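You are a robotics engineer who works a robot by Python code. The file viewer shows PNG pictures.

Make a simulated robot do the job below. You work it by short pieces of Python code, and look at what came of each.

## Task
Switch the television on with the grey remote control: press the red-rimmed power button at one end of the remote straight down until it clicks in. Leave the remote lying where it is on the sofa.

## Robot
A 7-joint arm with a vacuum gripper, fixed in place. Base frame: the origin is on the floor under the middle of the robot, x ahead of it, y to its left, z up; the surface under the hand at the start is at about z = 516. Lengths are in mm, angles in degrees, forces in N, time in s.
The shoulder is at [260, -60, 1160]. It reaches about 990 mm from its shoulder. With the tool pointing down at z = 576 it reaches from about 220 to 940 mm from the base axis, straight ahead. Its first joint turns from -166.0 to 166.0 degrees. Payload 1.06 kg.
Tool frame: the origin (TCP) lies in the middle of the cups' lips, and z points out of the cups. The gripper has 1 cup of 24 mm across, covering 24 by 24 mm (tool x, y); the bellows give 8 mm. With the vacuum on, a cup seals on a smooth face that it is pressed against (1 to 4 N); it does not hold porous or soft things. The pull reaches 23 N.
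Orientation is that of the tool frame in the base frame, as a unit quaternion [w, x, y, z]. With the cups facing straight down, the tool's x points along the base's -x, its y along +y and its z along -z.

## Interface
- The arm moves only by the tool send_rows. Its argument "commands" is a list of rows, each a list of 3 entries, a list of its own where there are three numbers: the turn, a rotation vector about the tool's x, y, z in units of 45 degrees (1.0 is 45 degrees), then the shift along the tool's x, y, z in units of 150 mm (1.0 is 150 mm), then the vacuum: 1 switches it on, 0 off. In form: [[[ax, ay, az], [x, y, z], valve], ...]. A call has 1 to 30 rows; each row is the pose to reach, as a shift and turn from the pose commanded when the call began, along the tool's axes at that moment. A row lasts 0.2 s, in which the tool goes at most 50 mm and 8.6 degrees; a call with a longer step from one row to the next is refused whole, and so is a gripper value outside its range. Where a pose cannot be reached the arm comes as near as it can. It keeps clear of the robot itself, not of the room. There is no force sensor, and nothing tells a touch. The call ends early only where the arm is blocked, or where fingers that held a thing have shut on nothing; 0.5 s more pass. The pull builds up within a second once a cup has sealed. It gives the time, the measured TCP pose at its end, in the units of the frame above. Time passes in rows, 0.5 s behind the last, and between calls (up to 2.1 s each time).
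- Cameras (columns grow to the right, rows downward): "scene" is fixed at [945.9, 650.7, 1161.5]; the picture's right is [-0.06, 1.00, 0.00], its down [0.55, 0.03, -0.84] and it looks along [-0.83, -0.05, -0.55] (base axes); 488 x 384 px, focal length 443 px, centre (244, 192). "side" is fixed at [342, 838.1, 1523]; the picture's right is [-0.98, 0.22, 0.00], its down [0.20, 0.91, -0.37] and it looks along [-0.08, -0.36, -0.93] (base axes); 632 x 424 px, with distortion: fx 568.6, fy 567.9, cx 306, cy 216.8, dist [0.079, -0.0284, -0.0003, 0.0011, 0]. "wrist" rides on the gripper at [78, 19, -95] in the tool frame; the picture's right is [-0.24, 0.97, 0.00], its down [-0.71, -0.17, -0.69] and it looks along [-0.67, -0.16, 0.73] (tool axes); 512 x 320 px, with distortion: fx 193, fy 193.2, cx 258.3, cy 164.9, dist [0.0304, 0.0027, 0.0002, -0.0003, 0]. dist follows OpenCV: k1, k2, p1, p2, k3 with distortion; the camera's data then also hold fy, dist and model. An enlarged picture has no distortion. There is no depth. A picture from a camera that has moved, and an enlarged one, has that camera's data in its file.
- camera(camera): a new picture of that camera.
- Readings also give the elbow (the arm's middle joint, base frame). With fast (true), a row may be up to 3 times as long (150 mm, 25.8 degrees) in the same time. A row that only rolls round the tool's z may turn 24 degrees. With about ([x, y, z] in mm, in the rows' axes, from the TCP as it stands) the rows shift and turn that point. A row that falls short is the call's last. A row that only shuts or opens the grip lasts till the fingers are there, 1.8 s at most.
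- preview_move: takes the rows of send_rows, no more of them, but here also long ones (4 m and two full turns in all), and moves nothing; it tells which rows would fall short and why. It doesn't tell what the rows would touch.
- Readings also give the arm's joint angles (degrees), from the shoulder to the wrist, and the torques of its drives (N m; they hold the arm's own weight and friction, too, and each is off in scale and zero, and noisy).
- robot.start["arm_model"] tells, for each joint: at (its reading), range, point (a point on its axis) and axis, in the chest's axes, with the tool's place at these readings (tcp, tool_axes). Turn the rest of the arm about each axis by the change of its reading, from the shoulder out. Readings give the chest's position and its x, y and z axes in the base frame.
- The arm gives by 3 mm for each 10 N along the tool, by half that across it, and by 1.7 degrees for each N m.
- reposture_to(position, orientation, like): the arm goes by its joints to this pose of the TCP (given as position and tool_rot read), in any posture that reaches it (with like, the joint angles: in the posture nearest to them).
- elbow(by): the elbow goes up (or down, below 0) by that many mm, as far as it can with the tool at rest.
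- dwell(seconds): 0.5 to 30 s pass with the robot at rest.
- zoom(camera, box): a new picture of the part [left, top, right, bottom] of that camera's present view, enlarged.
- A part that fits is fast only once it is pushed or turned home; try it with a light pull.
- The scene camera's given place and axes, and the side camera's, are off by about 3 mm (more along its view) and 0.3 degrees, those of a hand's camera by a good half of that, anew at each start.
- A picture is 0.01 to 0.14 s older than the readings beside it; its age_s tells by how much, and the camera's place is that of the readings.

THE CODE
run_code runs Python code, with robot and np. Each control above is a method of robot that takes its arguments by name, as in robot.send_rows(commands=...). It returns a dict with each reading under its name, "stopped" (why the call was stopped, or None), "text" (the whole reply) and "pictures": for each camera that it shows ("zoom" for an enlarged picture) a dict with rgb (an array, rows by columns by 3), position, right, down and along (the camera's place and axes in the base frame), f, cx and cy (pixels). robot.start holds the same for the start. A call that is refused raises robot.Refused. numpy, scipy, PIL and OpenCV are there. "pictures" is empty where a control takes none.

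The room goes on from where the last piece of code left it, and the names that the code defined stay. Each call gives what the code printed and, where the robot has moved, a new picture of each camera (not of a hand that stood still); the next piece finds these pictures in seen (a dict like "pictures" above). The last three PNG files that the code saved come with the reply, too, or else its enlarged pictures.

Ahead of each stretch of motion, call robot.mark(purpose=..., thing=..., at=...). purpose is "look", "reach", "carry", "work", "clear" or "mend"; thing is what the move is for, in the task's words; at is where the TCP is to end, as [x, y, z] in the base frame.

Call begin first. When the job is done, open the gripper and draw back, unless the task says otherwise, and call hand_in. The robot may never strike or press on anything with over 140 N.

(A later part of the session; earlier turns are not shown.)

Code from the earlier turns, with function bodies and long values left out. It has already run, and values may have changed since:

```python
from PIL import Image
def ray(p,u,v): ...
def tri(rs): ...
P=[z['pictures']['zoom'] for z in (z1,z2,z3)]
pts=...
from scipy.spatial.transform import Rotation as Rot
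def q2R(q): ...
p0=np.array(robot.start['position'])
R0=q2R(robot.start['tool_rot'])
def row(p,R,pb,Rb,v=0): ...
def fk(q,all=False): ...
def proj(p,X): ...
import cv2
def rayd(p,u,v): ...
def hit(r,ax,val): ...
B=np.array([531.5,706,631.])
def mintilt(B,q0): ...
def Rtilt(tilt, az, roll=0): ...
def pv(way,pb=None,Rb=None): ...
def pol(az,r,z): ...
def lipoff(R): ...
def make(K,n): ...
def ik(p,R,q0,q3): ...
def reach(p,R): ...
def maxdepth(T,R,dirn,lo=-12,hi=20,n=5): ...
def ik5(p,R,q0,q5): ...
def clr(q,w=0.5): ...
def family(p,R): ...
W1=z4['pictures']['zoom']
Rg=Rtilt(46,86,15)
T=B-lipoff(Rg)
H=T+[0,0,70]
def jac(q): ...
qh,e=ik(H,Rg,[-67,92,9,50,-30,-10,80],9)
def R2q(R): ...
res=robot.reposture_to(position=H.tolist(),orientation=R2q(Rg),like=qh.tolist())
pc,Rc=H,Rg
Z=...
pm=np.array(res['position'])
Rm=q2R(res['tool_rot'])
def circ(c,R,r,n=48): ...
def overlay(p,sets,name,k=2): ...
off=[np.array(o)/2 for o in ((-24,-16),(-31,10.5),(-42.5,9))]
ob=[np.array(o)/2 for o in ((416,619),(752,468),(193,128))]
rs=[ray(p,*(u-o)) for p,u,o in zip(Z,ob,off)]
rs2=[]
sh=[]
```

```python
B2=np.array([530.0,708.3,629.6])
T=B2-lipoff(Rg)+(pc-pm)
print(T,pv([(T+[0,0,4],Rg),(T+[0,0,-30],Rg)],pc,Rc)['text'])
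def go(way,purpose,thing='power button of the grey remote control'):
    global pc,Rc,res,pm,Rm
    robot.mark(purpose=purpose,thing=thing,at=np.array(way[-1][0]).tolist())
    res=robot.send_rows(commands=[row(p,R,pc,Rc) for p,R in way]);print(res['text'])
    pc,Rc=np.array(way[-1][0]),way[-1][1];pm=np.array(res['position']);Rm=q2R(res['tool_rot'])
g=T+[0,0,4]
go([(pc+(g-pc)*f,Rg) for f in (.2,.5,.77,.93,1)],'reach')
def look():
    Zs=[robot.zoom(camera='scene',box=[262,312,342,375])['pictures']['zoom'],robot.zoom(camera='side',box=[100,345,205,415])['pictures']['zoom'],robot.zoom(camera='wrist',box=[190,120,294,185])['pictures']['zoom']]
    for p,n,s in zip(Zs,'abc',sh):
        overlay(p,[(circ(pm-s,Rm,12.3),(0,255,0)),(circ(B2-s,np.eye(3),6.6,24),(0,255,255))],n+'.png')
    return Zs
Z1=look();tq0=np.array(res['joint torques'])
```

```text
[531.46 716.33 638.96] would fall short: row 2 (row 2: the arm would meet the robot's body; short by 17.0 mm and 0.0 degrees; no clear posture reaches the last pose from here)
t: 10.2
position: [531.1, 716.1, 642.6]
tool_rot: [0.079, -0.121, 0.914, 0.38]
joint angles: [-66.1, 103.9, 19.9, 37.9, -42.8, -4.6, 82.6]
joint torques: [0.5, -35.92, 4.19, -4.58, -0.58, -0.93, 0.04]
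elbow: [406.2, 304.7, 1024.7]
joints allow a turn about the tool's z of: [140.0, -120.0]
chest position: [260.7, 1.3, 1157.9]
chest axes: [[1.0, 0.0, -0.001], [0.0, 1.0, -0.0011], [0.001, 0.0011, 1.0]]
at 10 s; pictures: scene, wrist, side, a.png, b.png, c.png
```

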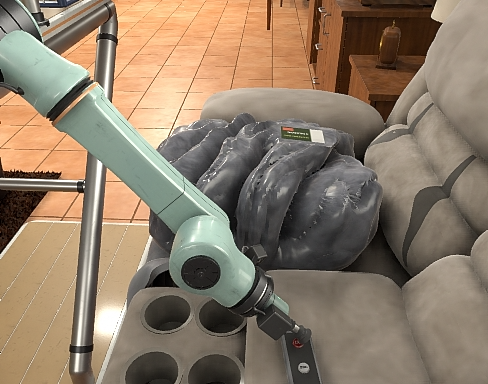

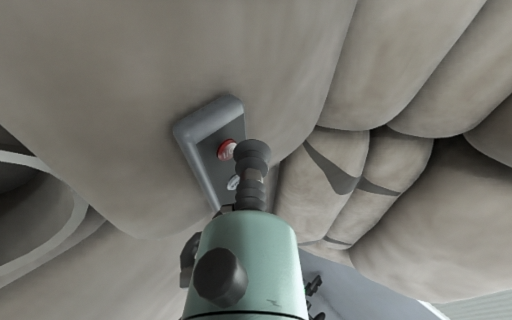

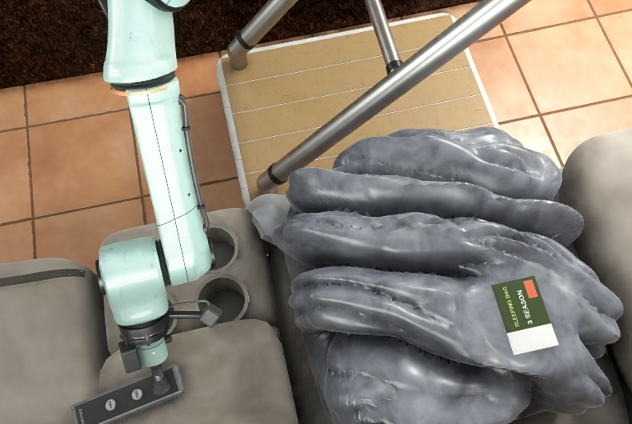

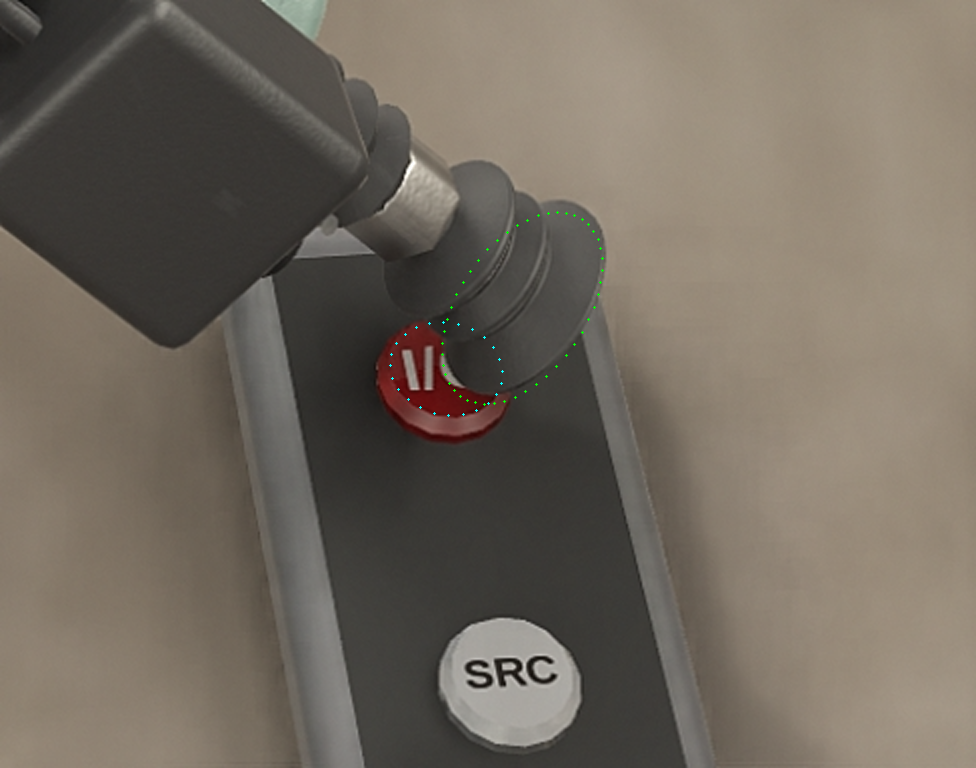

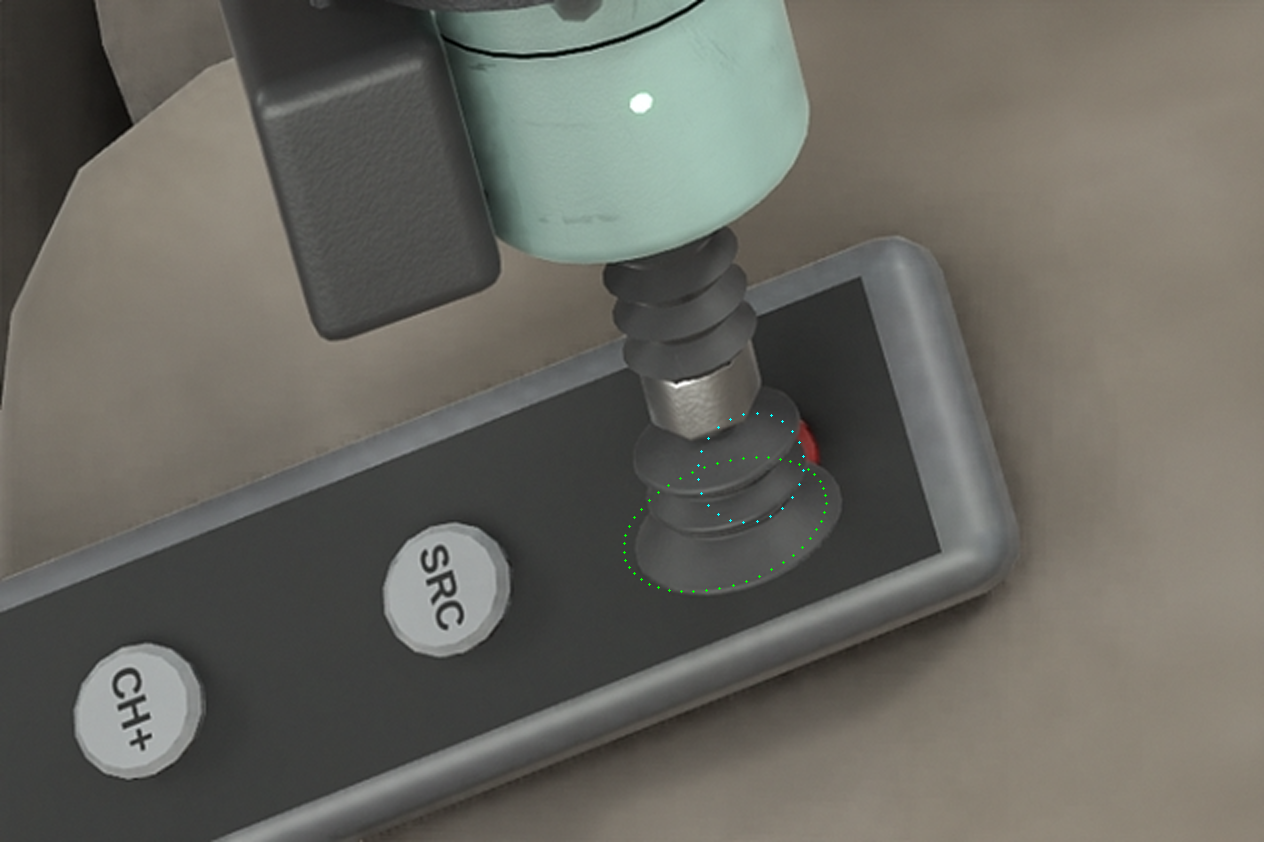

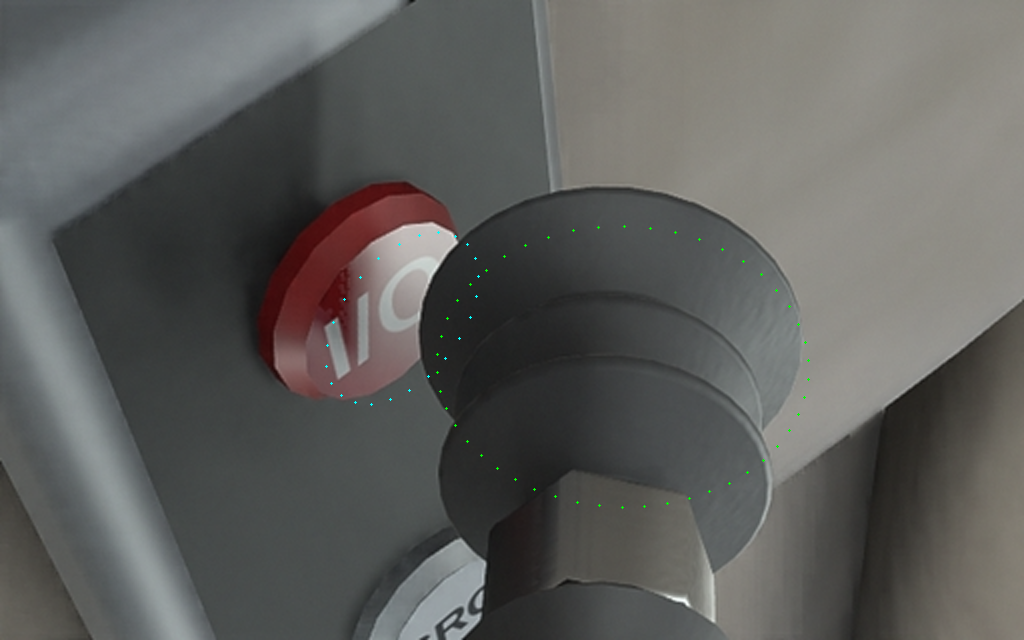

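```python
r=robot.camera(camera='wrist');print(r['text']);print(r.keys())
w=Z1[2];print(Rm.T@(w['position']-pm),Rm.T@w['along'])
print(Rm.T@(Z[2]['position']-np.array([531.2,714.6,708.9])),Rm.T@Z[2]['along'])
print(R0.T@(P[2]['position']-p0),R0.T@P[2]['along'])
cup=[np.array(o)/2 for o in ((524,297),(738.5,528),(611,328))]
but=[np.array(o)/2 for o in ((446,369),(752,468),(383,311))]
c_=tri([(ray(p,*u)[0]+s,ray(p,*u)[1]) for p,u,s in zip(Z1[:2],cup,sh)])[0];print(c_)
rs=[]
for p,u,b in zip(Z1,cup,but):
    o,d=ray(p,*u);s=(c_-o)-d*((c_-o)@d);o2,d2=ray(p,*b);rs.append((o2+s,d2))
b_,e=tri(rs);print(b_,e,'lip->button',b_-c_-lipoff(Rm)*12.3/12)
```

```text
taken
dict_keys(['stopped', 'text', 'taken', 'pictures'])
[ 80.44  18.81 -96.01] [-0.66 -0.16  0.73]
[ 76.69  18.59 -95.1 ] [-0.66 -0.16  0.73]
[ 77.59  20.4  -94.95] [-0.67 -0.16  0.73]
[529.56 716.75 642.3 ]
[530.27 708.09 629.74] [0.4, 0.6, 0.7] lip->button [ 1.34 -0.08 -3.76]
at 10 s; pictures: none, as the robot has not moved
```

```python
T=pc+np.array([1.2,0,-3.8])
go([(T+[0,0,d],Rg) for d in (1.5,-.5,-2,-3.5,-5)],'work')
print(np.array(res['joint torques'])-tq0)
Z2=look()
```

```text
t: 11.5
position: [532.1, 716.8, 633.6]
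tool_rot: [0.079, -0.121, 0.914, 0.38]
joint angles: [-65.0, 106.7, 25.0, 34.2, -48.7, -2.4, 82.9]
joint torques: [0.91, -34.01, 4.3, -4.52, -0.53, -0.72, 0.05]
elbow: [407.3, 298.9, 1007.2]
joints allow a turn about the tool's z of: [60.0, -90.0]
chest position: [260.7, 1.2, 1157.9]
chest axes: [[1.0, 0.0, -0.0009], [0.0, 1.0, -0.001], [0.0009, 0.001, 1.0]]
[0.41 1.91 0.11 0.06 0.05 0.21 0.01]
at 12 s; pictures: scene, wrist, side, a.png, b.png, c.png
```

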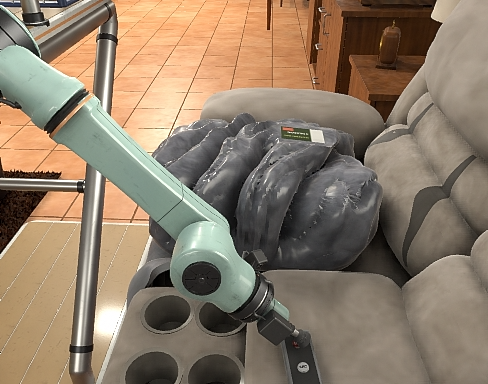

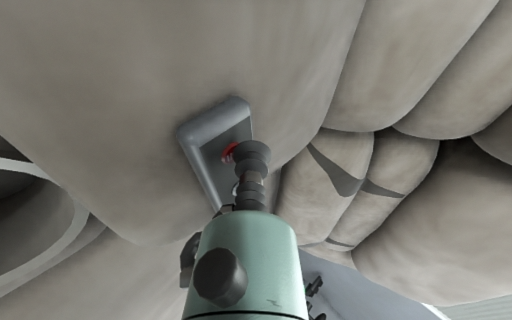

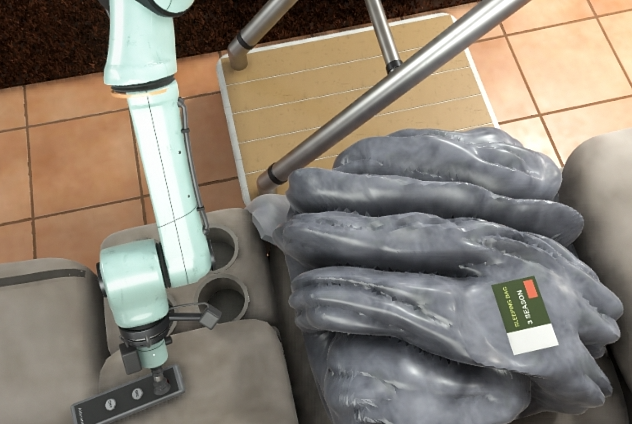

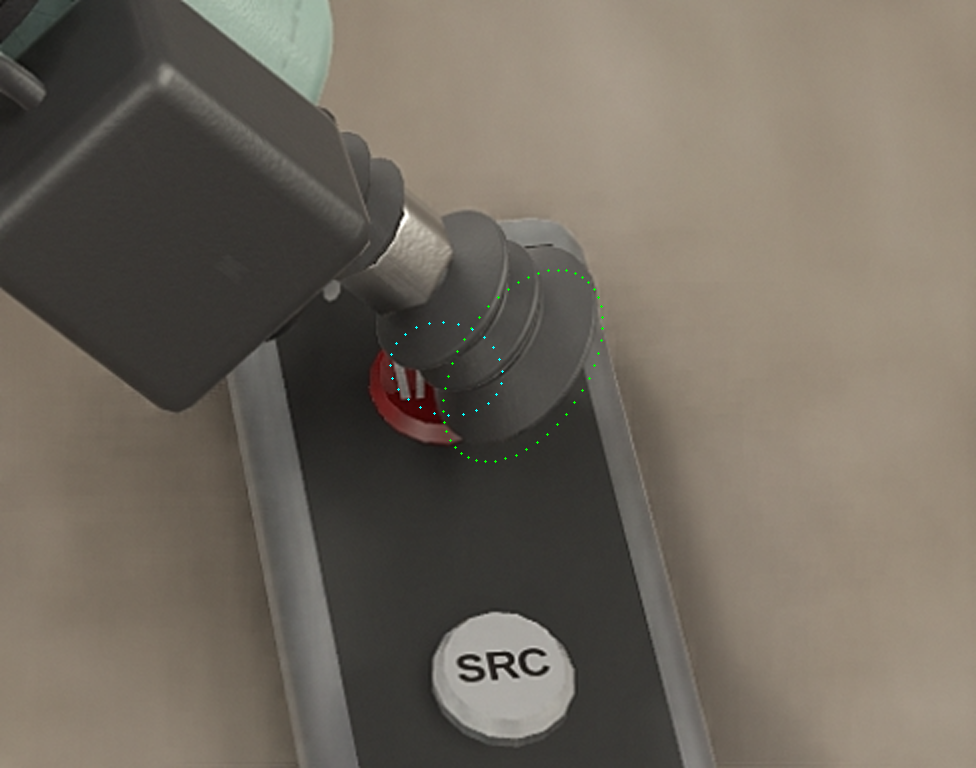

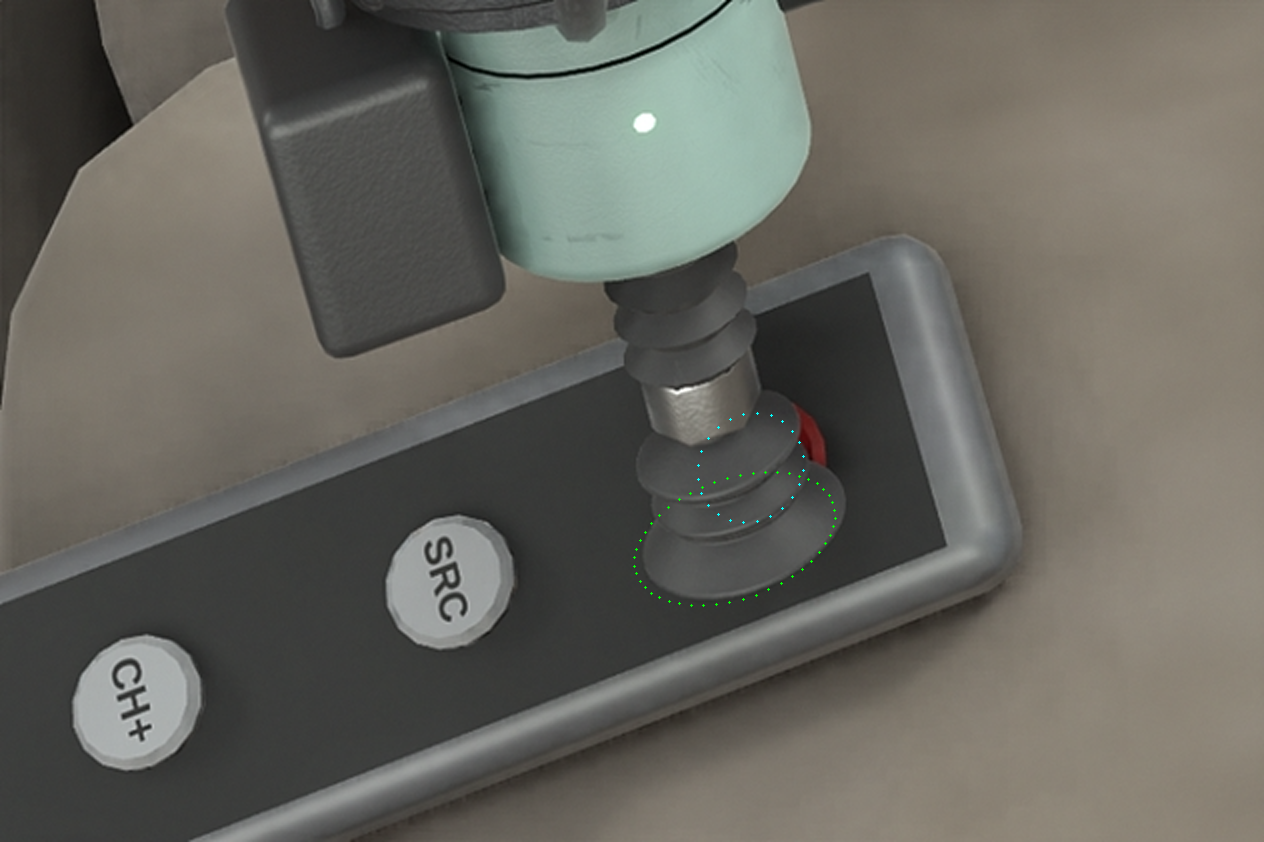

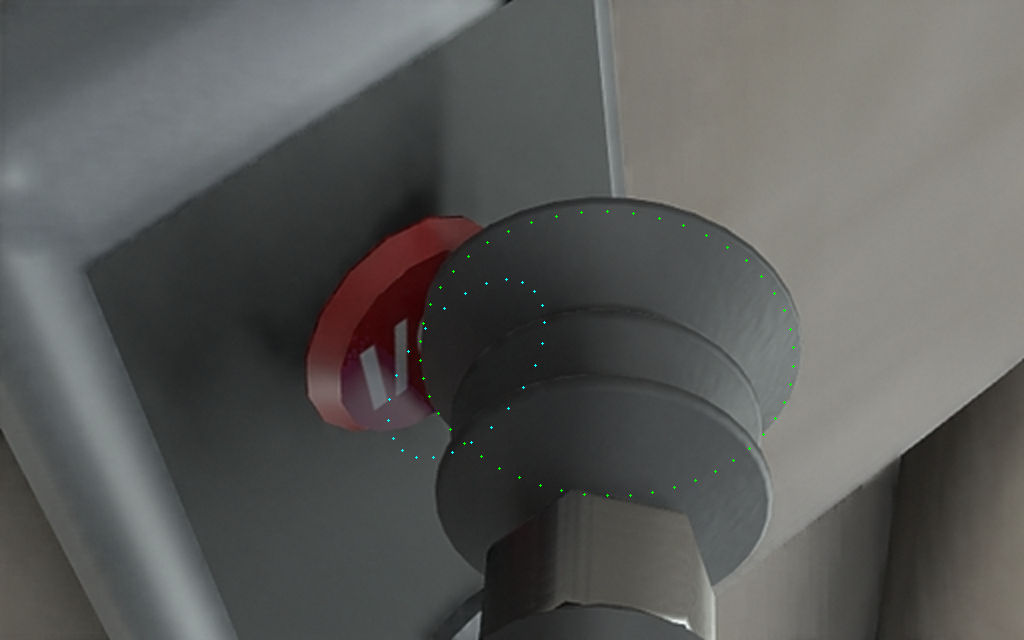

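```python
way=[(pc+np.array([0.2,2.4,-3.5])*f,Rg) for f in (.34,.67,1)]
r=pv(way,pc,Rc);print(r['text']);print(pv([(pc+np.array([0.2,2.4,-3.5])*4,Rg)],pc,Rc)['text'])
if r['ok']:
    go(way,'work');print(np.array(res['joint torques'])-tq0)
    Z3=look()
```

```text
every row is in reach
would fall short: row 1 (row 1: the arm would meet the robot's body; short by 13.0 mm and 0.0 degrees; no clear posture reaches the last pose from here)
t: 12.4
position: [530.9, 719.3, 631.4]
tool_rot: [0.079, -0.121, 0.914, 0.38]
joint angles: [-64.3, 108.5, 29.7, 31.7, -53.9, -0.4, 83.2]
joint torques: [1.11, -34.05, 4.3, -4.23, -0.5, -0.5, 0.11]
elbow: [407.5, 291.2, 994.6]
joints allow a turn about the tool's z of: [10.0, -40.0]
chest position: [260.6, 1.1, 1157.9]
chest axes: [[1.0, 0.0, -0.0009], [0.0, 1.0, -0.001], [0.0009, 0.001, 1.0]]
[0.61 1.87 0.11 0.35 0.08 0.43 0.07]
at 12 s; pictures: scene, wrist, side, a.png, b.png, c.png
```

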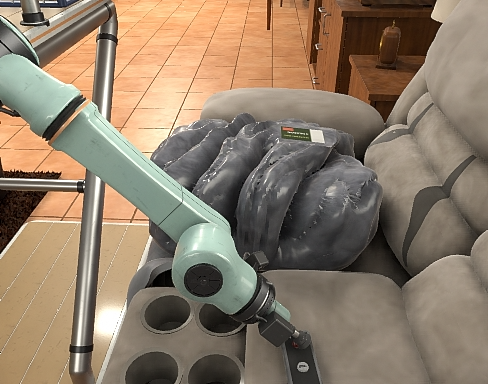

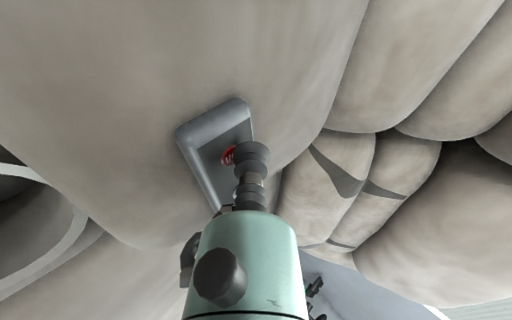

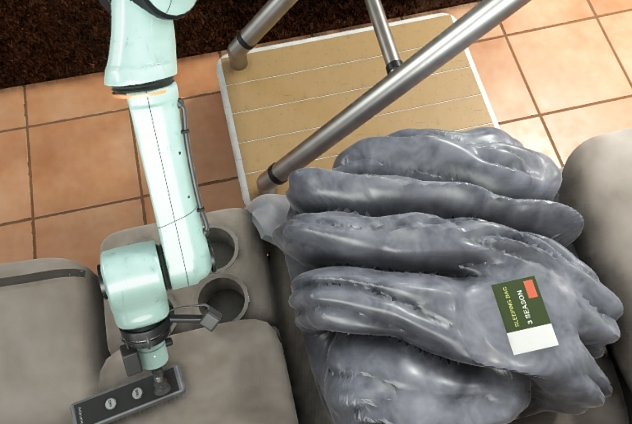

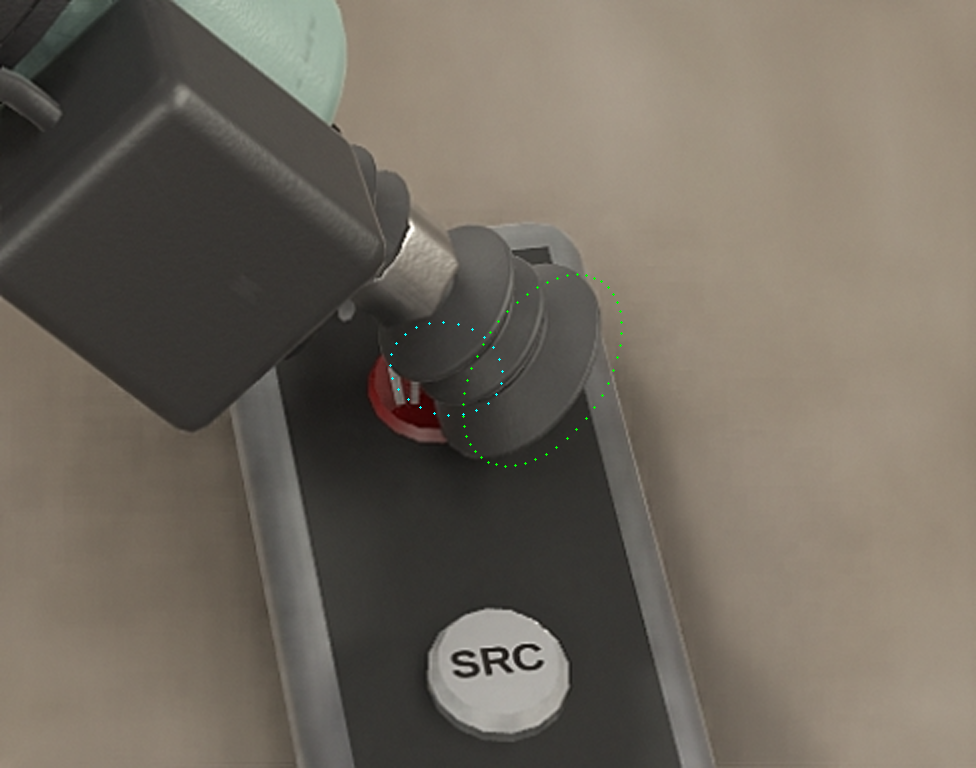

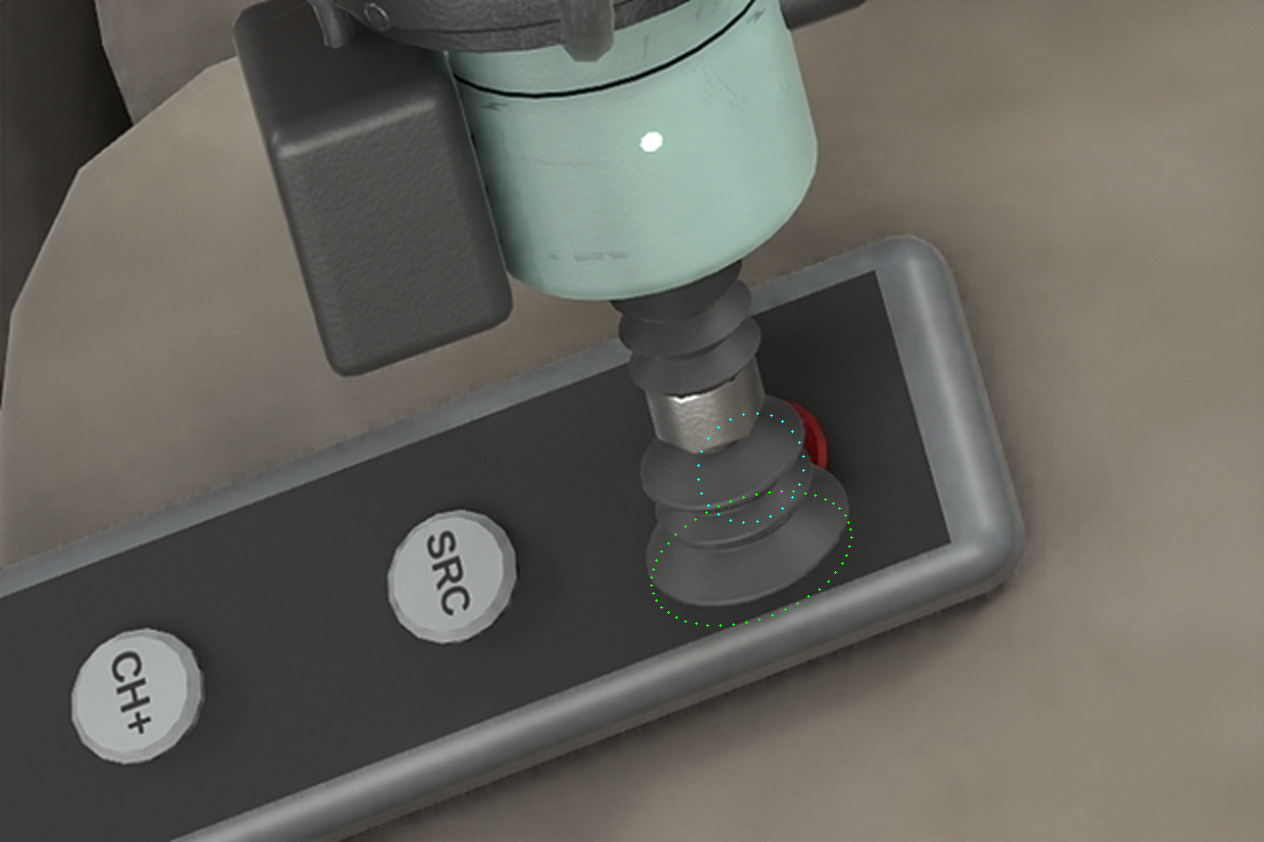

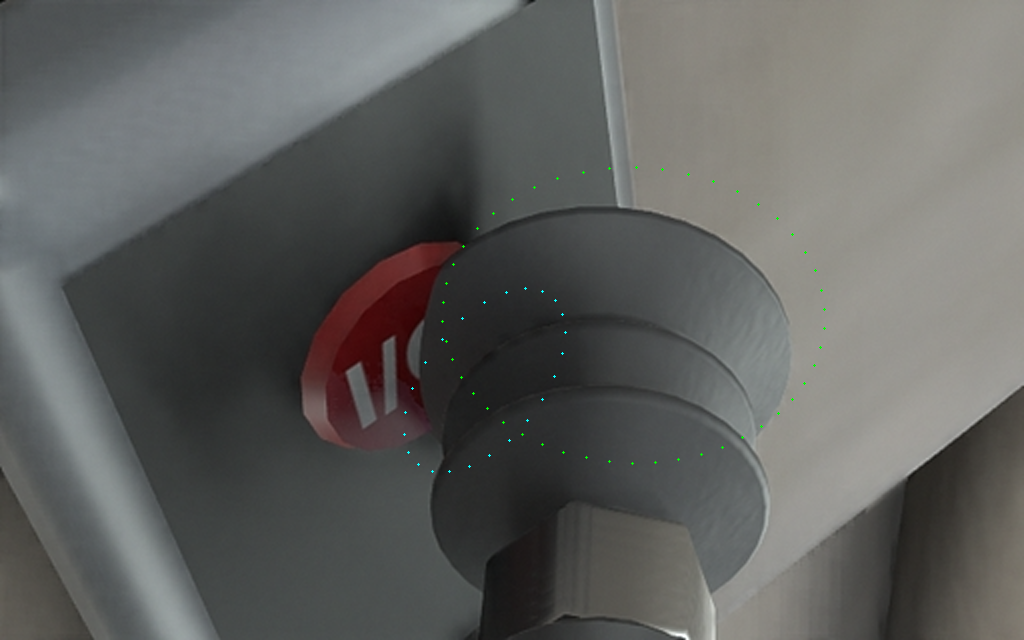

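```python
ims=[cv2.resize(z[2]['rgb'][70:250,110:290],None,fx=3,fy=3,interpolation=cv2.INTER_CUBIC) for z in (Z1,Z2,Z3)]
im=np.hstack(ims).astype(float);Image.fromarray(np.clip(im*1.7,0,255).astype('uint8')).save('a.png')
zz=robot.zoom(camera='wrist',box=[160,85,288,225])['pictures']['zoom'];Image.fromarray(cv2.resize(zz['rgb'],None,fx=2,fy=2,interpolation=cv2.INTER_CUBIC)).save('b.png')
ims=[cv2.resize(z[0]['rgb'][100:384,130:330],None,fx=2.5,fy=2.5,interpolation=cv2.INTER_CUBIC) for z in (Z1,Z2,Z3)]
im=np.hstack(ims).astype(float);Image.fromarray(np.clip(im*1.5,0,255).astype('uint8')).save('c.png')
for d in ([0,0,-10],[0,4,-10],[0,10,-10]):print(d,pv([(pc+np.array(d),Rg)],pc,Rc)['text'])
```

```text
[0, 0, -10] would fall short: row 1 (row 1: the arm would meet the robot's body; short by 10.0 mm and 0.0 degrees; no clear posture reaches the last pose from here)
[0, 4, -10] would fall short: row 1 (row 1: the arm is stretched; short by 11.0 mm and 0.0 degrees; no clear posture reaches the last pose from here)
[0, 10, -10] would fall short: row 1 (row 1: the arm is stretched; short by 14.0 mm and 0.0 degrees; no clear posture reaches the last pose from here)
at 12 s; pictures: scene, wrist, side, a.png, b.png, c.png
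```

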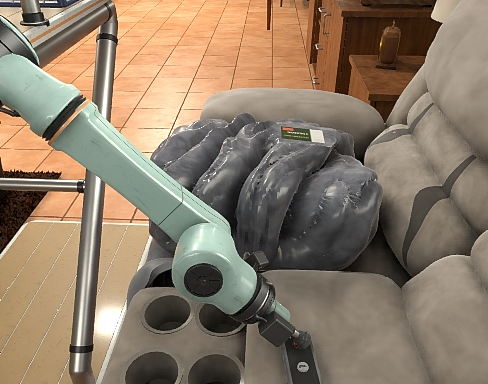

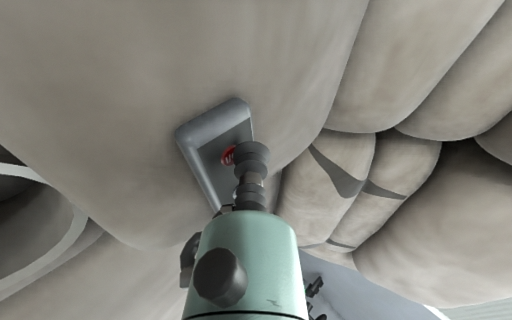

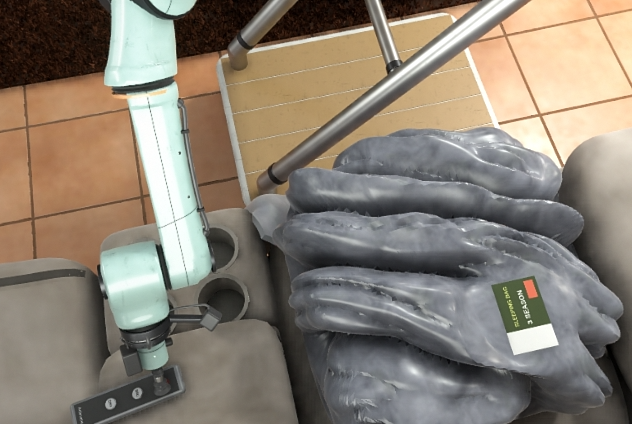

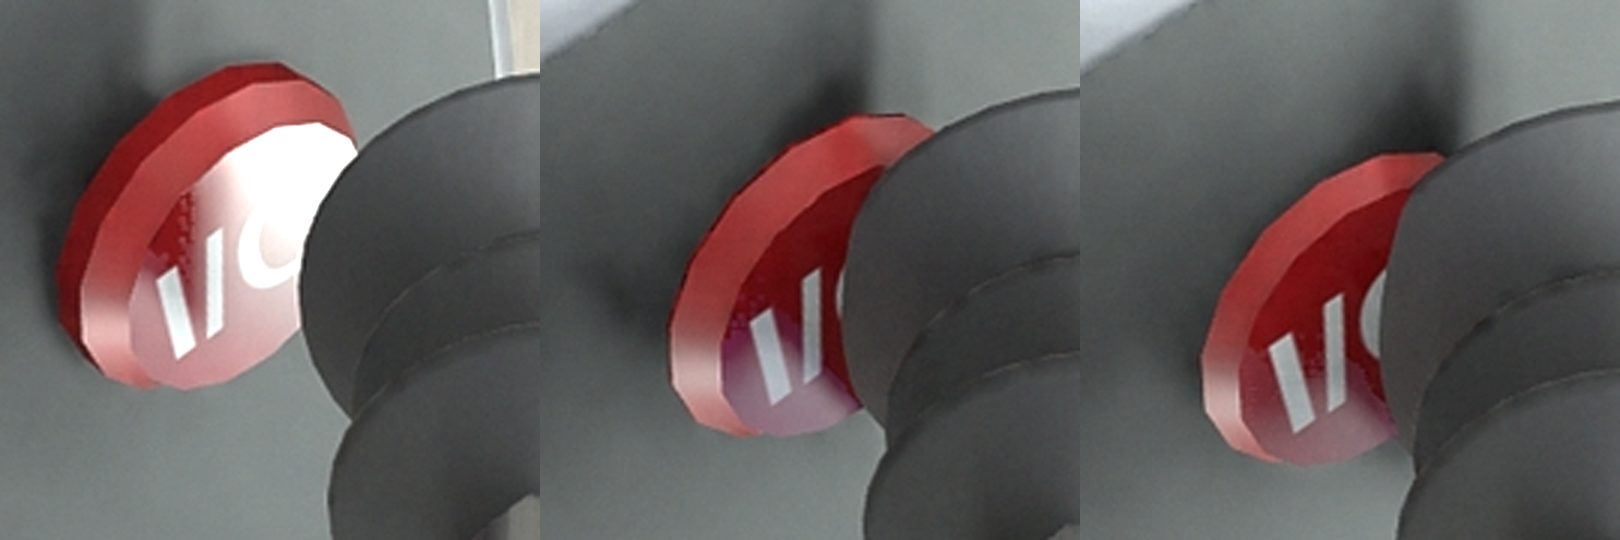

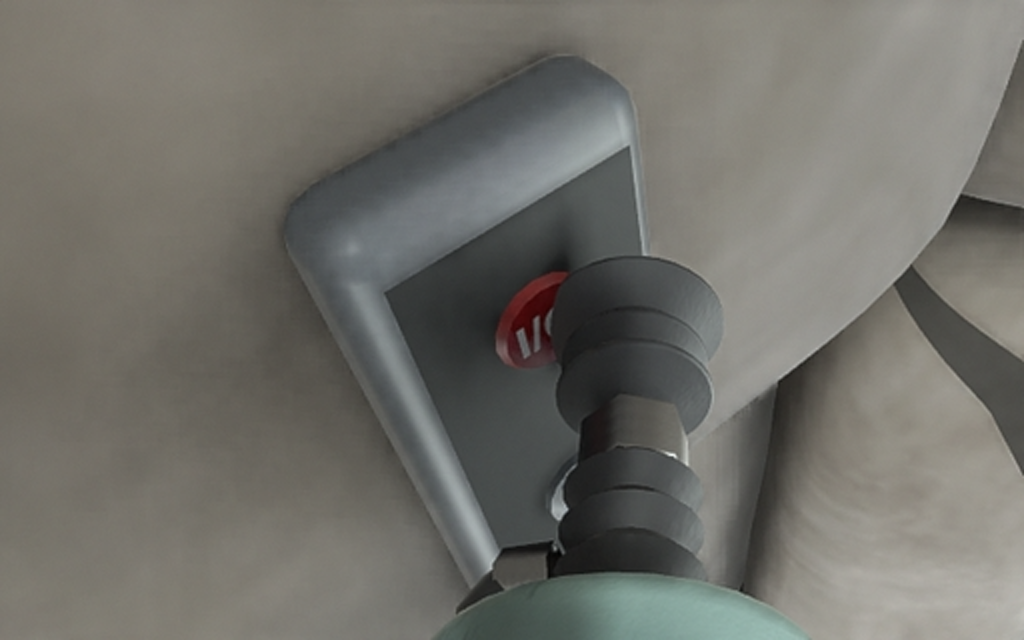

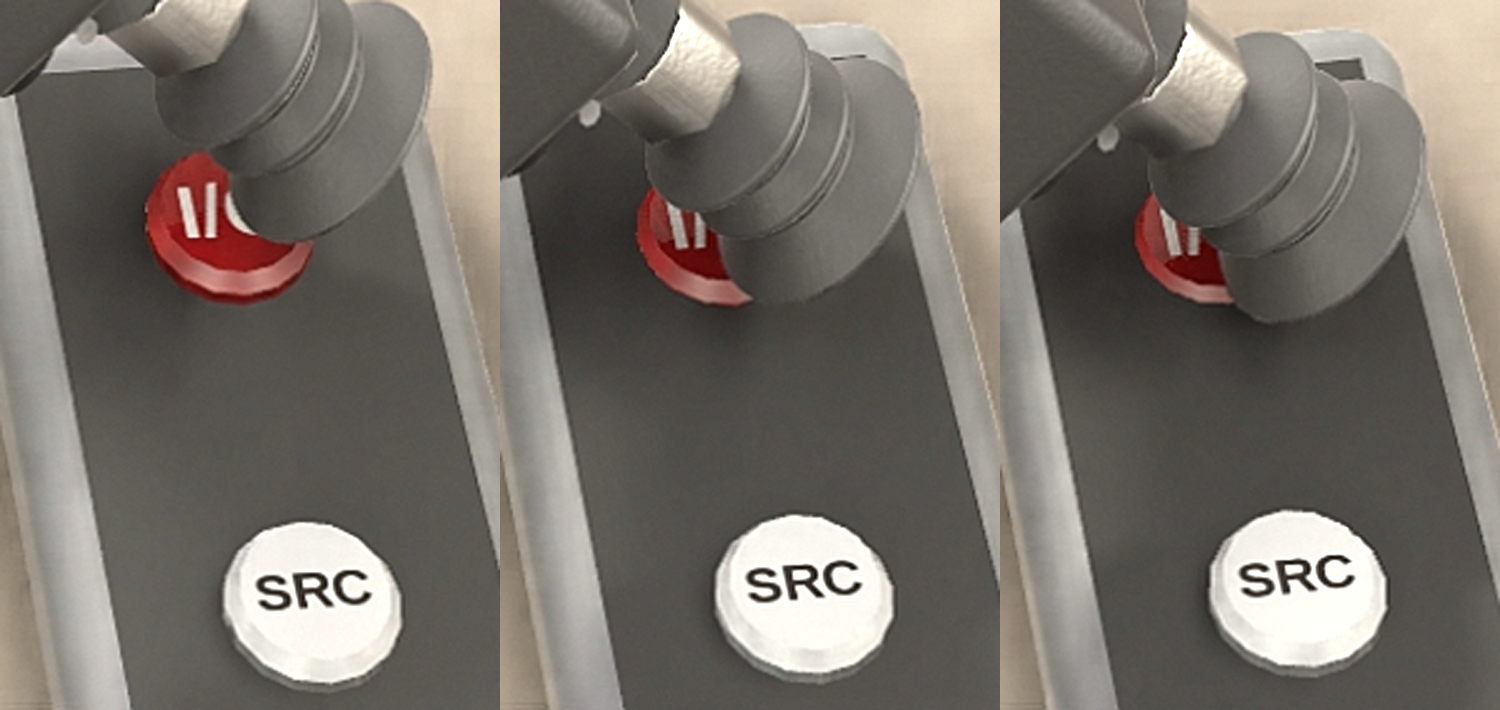

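```python
tip_tool=Rg.T@lipoff(Rg)+np.array([0,0,-3.5])
tip=pc+Rc@tip_tool
for tilt,azt in ((47,88),(48,90),(49,92),(50,94),(52,96)):
    Rn=Rtilt(tilt,azt,15);out=[]
    for dd in (1,2,3,4,5,6):
        r=pv([(tip+np.array([0,.5,-1])*dd-Rn@tip_tool,Rn)],pc,Rc);out.append('ok' if r['ok'] else r['why'][-10:])
    print(tilt,azt,out)
```

```text
47 88 ['ok', 'ok', 'ok', "bot's body", "bot's body", ' stretched']
48 90 ['ok', 'ok', 'ok', ' stretched', ' stretched', ' stretched']
49 92 ['ok', 'ok', 'ok', "bot's body", "bot's body", "bot's body"]
50 94 ['ok', ' stretched', ' stretched', "bot's body", "bot's body", ' stretched']
52 96 ["bot's body", "bot's body", "bot's body", ' stretched', ' stretched', ' stretched']
at 12 s; pictures: scene, wrist, side
```

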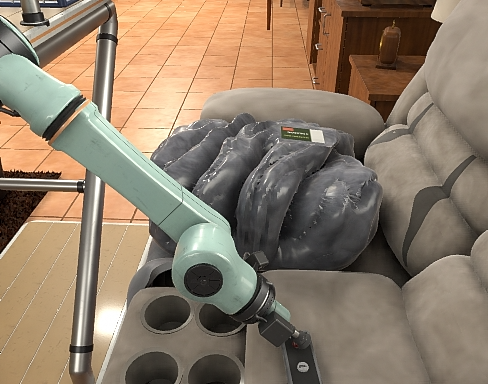

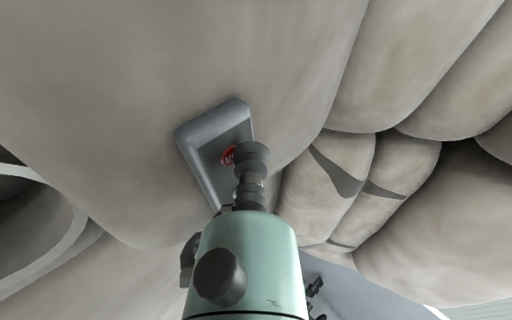

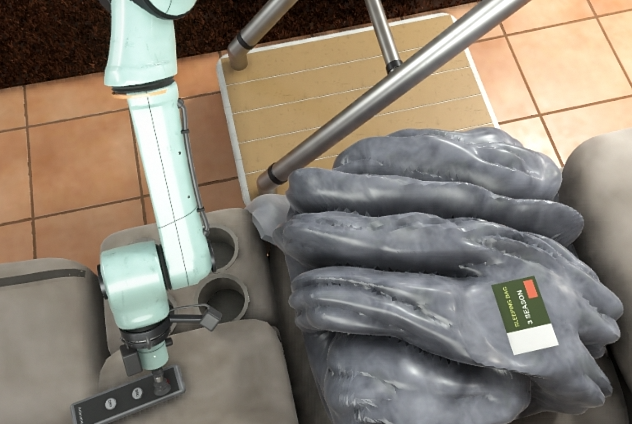

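```python
dv=np.array([0,.7,-3.2])
for tilt,azt in ((46,86),(46.5,87),(47,88)):
    way=[]
    for f in (.34,.67,1):
        Rn=Rtilt(46+(tilt-46)*f,86+(azt-86)*f,15);way.append((tip+dv*f-Rn@tip_tool,Rn))
    r=pv(way,pc,Rc);print(tilt,azt,r['text'])
    if r['ok']:break
if r['ok']:
    go(way,'work');print(np.array(res['joint torques'])-tq0)
    Z4=look()
    ims=[cv2.resize(z[2]['rgb'][70:250,110:290],None,fx=3,fy=3,interpolation=cv2.INTER_CUBIC) for z in (Z2,Z3,Z4)]
    im=np.hstack(ims).astype(float);Image.fromarray(np.clip(im*1.7,0,255).astype('uint8')).save('c.png')
```

```text
46 86 every row is in reach
t: 13.1
position: [532.7, 718.6, 630.0]
tool_rot: [0.079, -0.121, 0.914, 0.38]
joint angles: [-64.1, 108.8, 30.8, 31.3, -55.0, -0.1, 83.1]
joint torques: [1.19, -33.05, 4.47, -4.08, -0.67, -0.38, 0.08]
elbow: [410.9, 290.1, 994.0]
joints allow a turn about the tool's z of: [0.0, -30.0]
chest position: [260.6, 1.1, 1157.9]
chest axes: [[1.0, 0.0, -0.0009], [0.0, 1.0, -0.0009], [0.0009, 0.0009, 1.0]]
[ 0.69  2.87  0.28  0.5  -0.09  0.55  0.04]
at 13 s; pictures: scene, wrist, side, a.png, b.png, c.png
```

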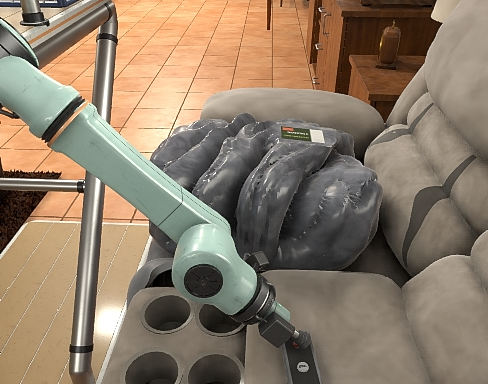

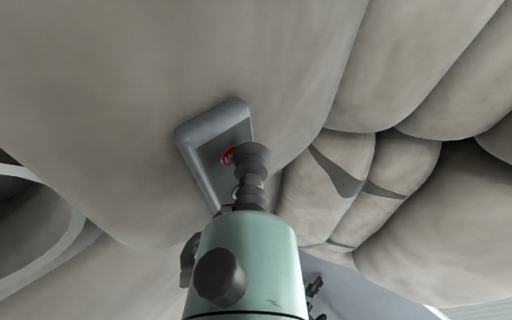

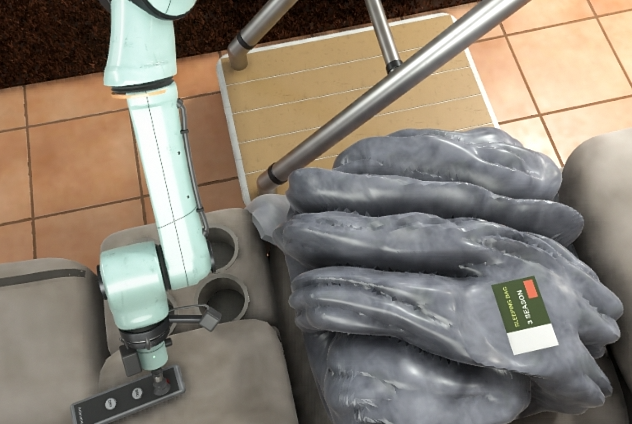

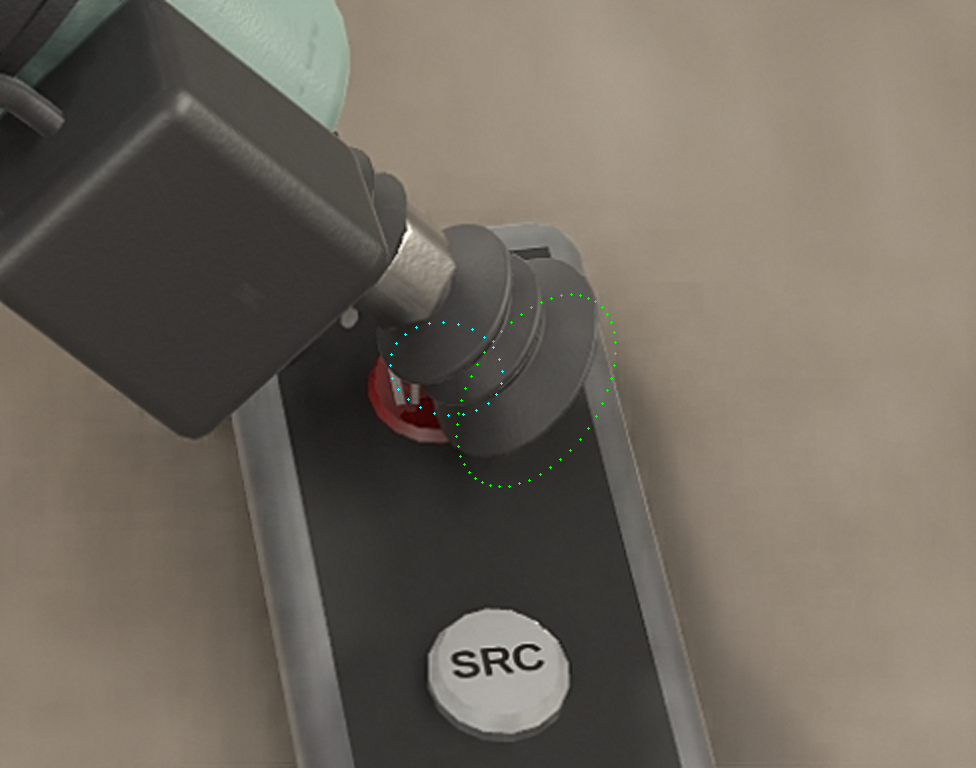

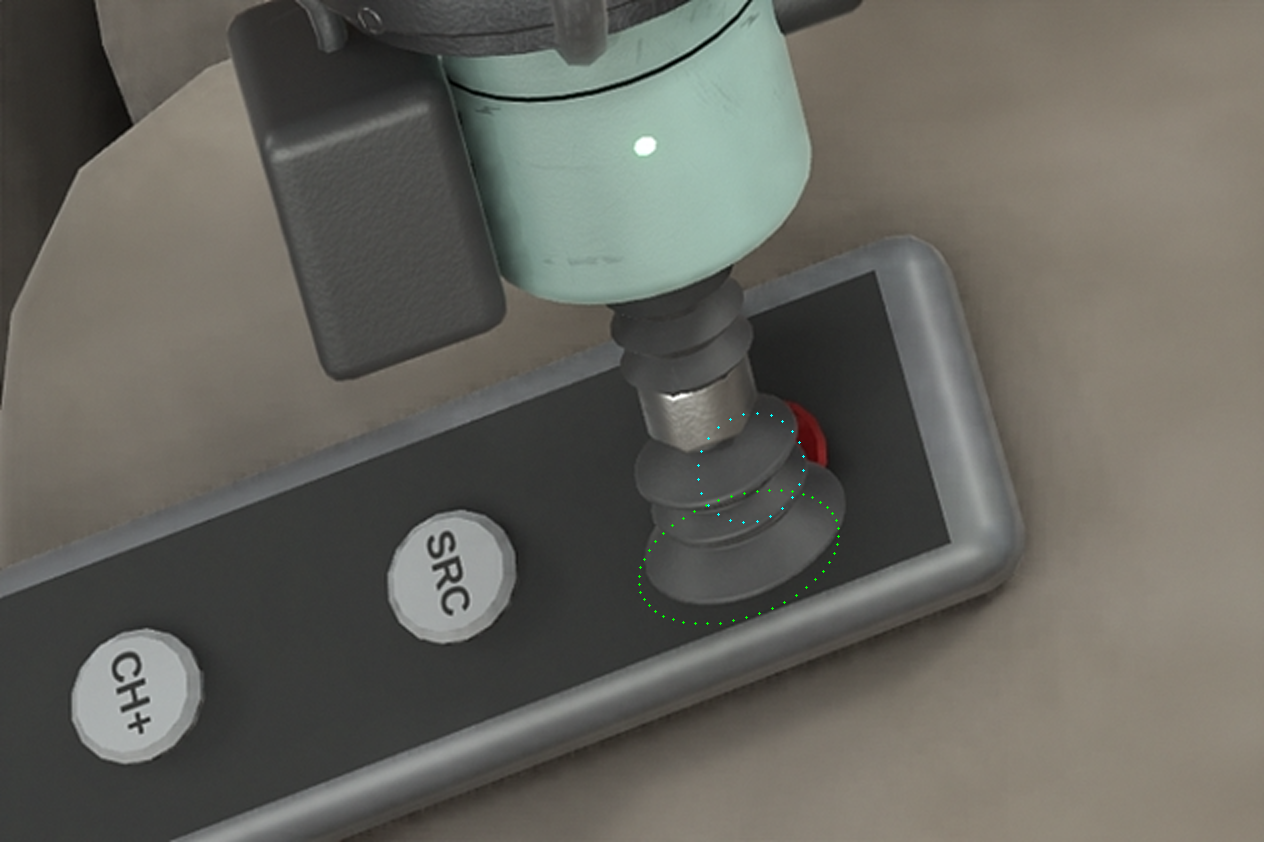

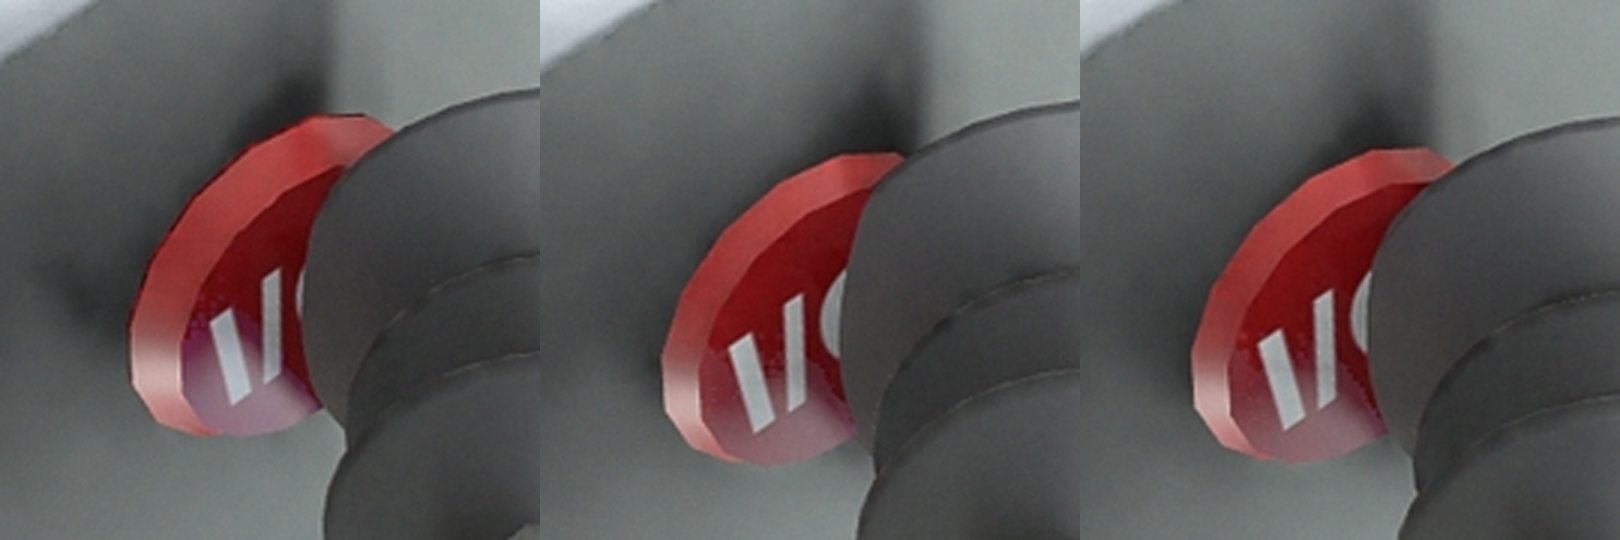

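```python
def avg(cam,box,n=4):
    ps=[robot.zoom(camera=cam,box=box)['pictures']['zoom'] for _ in range(n)]
    p=dict(ps[0]);p['rgb']=np.mean([q['rgb'] for q in ps],0);return p
pa=avg('scene',[282,324,320,354]);pb=avg('wrist',[214,136,278,176])
for p,n in ((pa,'a'),(pb,'b')):
    Image.fromarray(np.clip(cv2.resize(p['rgb'],None,fx=2,fy=2,interpolation=cv2.INTER_CUBIC)*2.0,0,255).astype('uint8')).save(n+'.png')
ims=[cv2.resize(z[0]['rgb'][90:240,170:320],None,fx=2.7,fy=2.7,interpolation=cv2.INTER_CUBIC) for z in (Z1,Z2,Z3,Z4)]
ims2=[cv2.resize(z[2]['rgb'][60:320,150:410],(405,405),interpolation=cv2.INTER_CUBIC) for z in (Z1,Z2,Z3,Z4)]
im=np.vstack([np.hstack(ims),np.hstack(ims2)]).astype(float);Image.fromarray(np.clip(im*1.9,0,255).astype('uint8')).save('c.png')
```

```text
at 13 s; pictures: a.png, b.png, c.png
```

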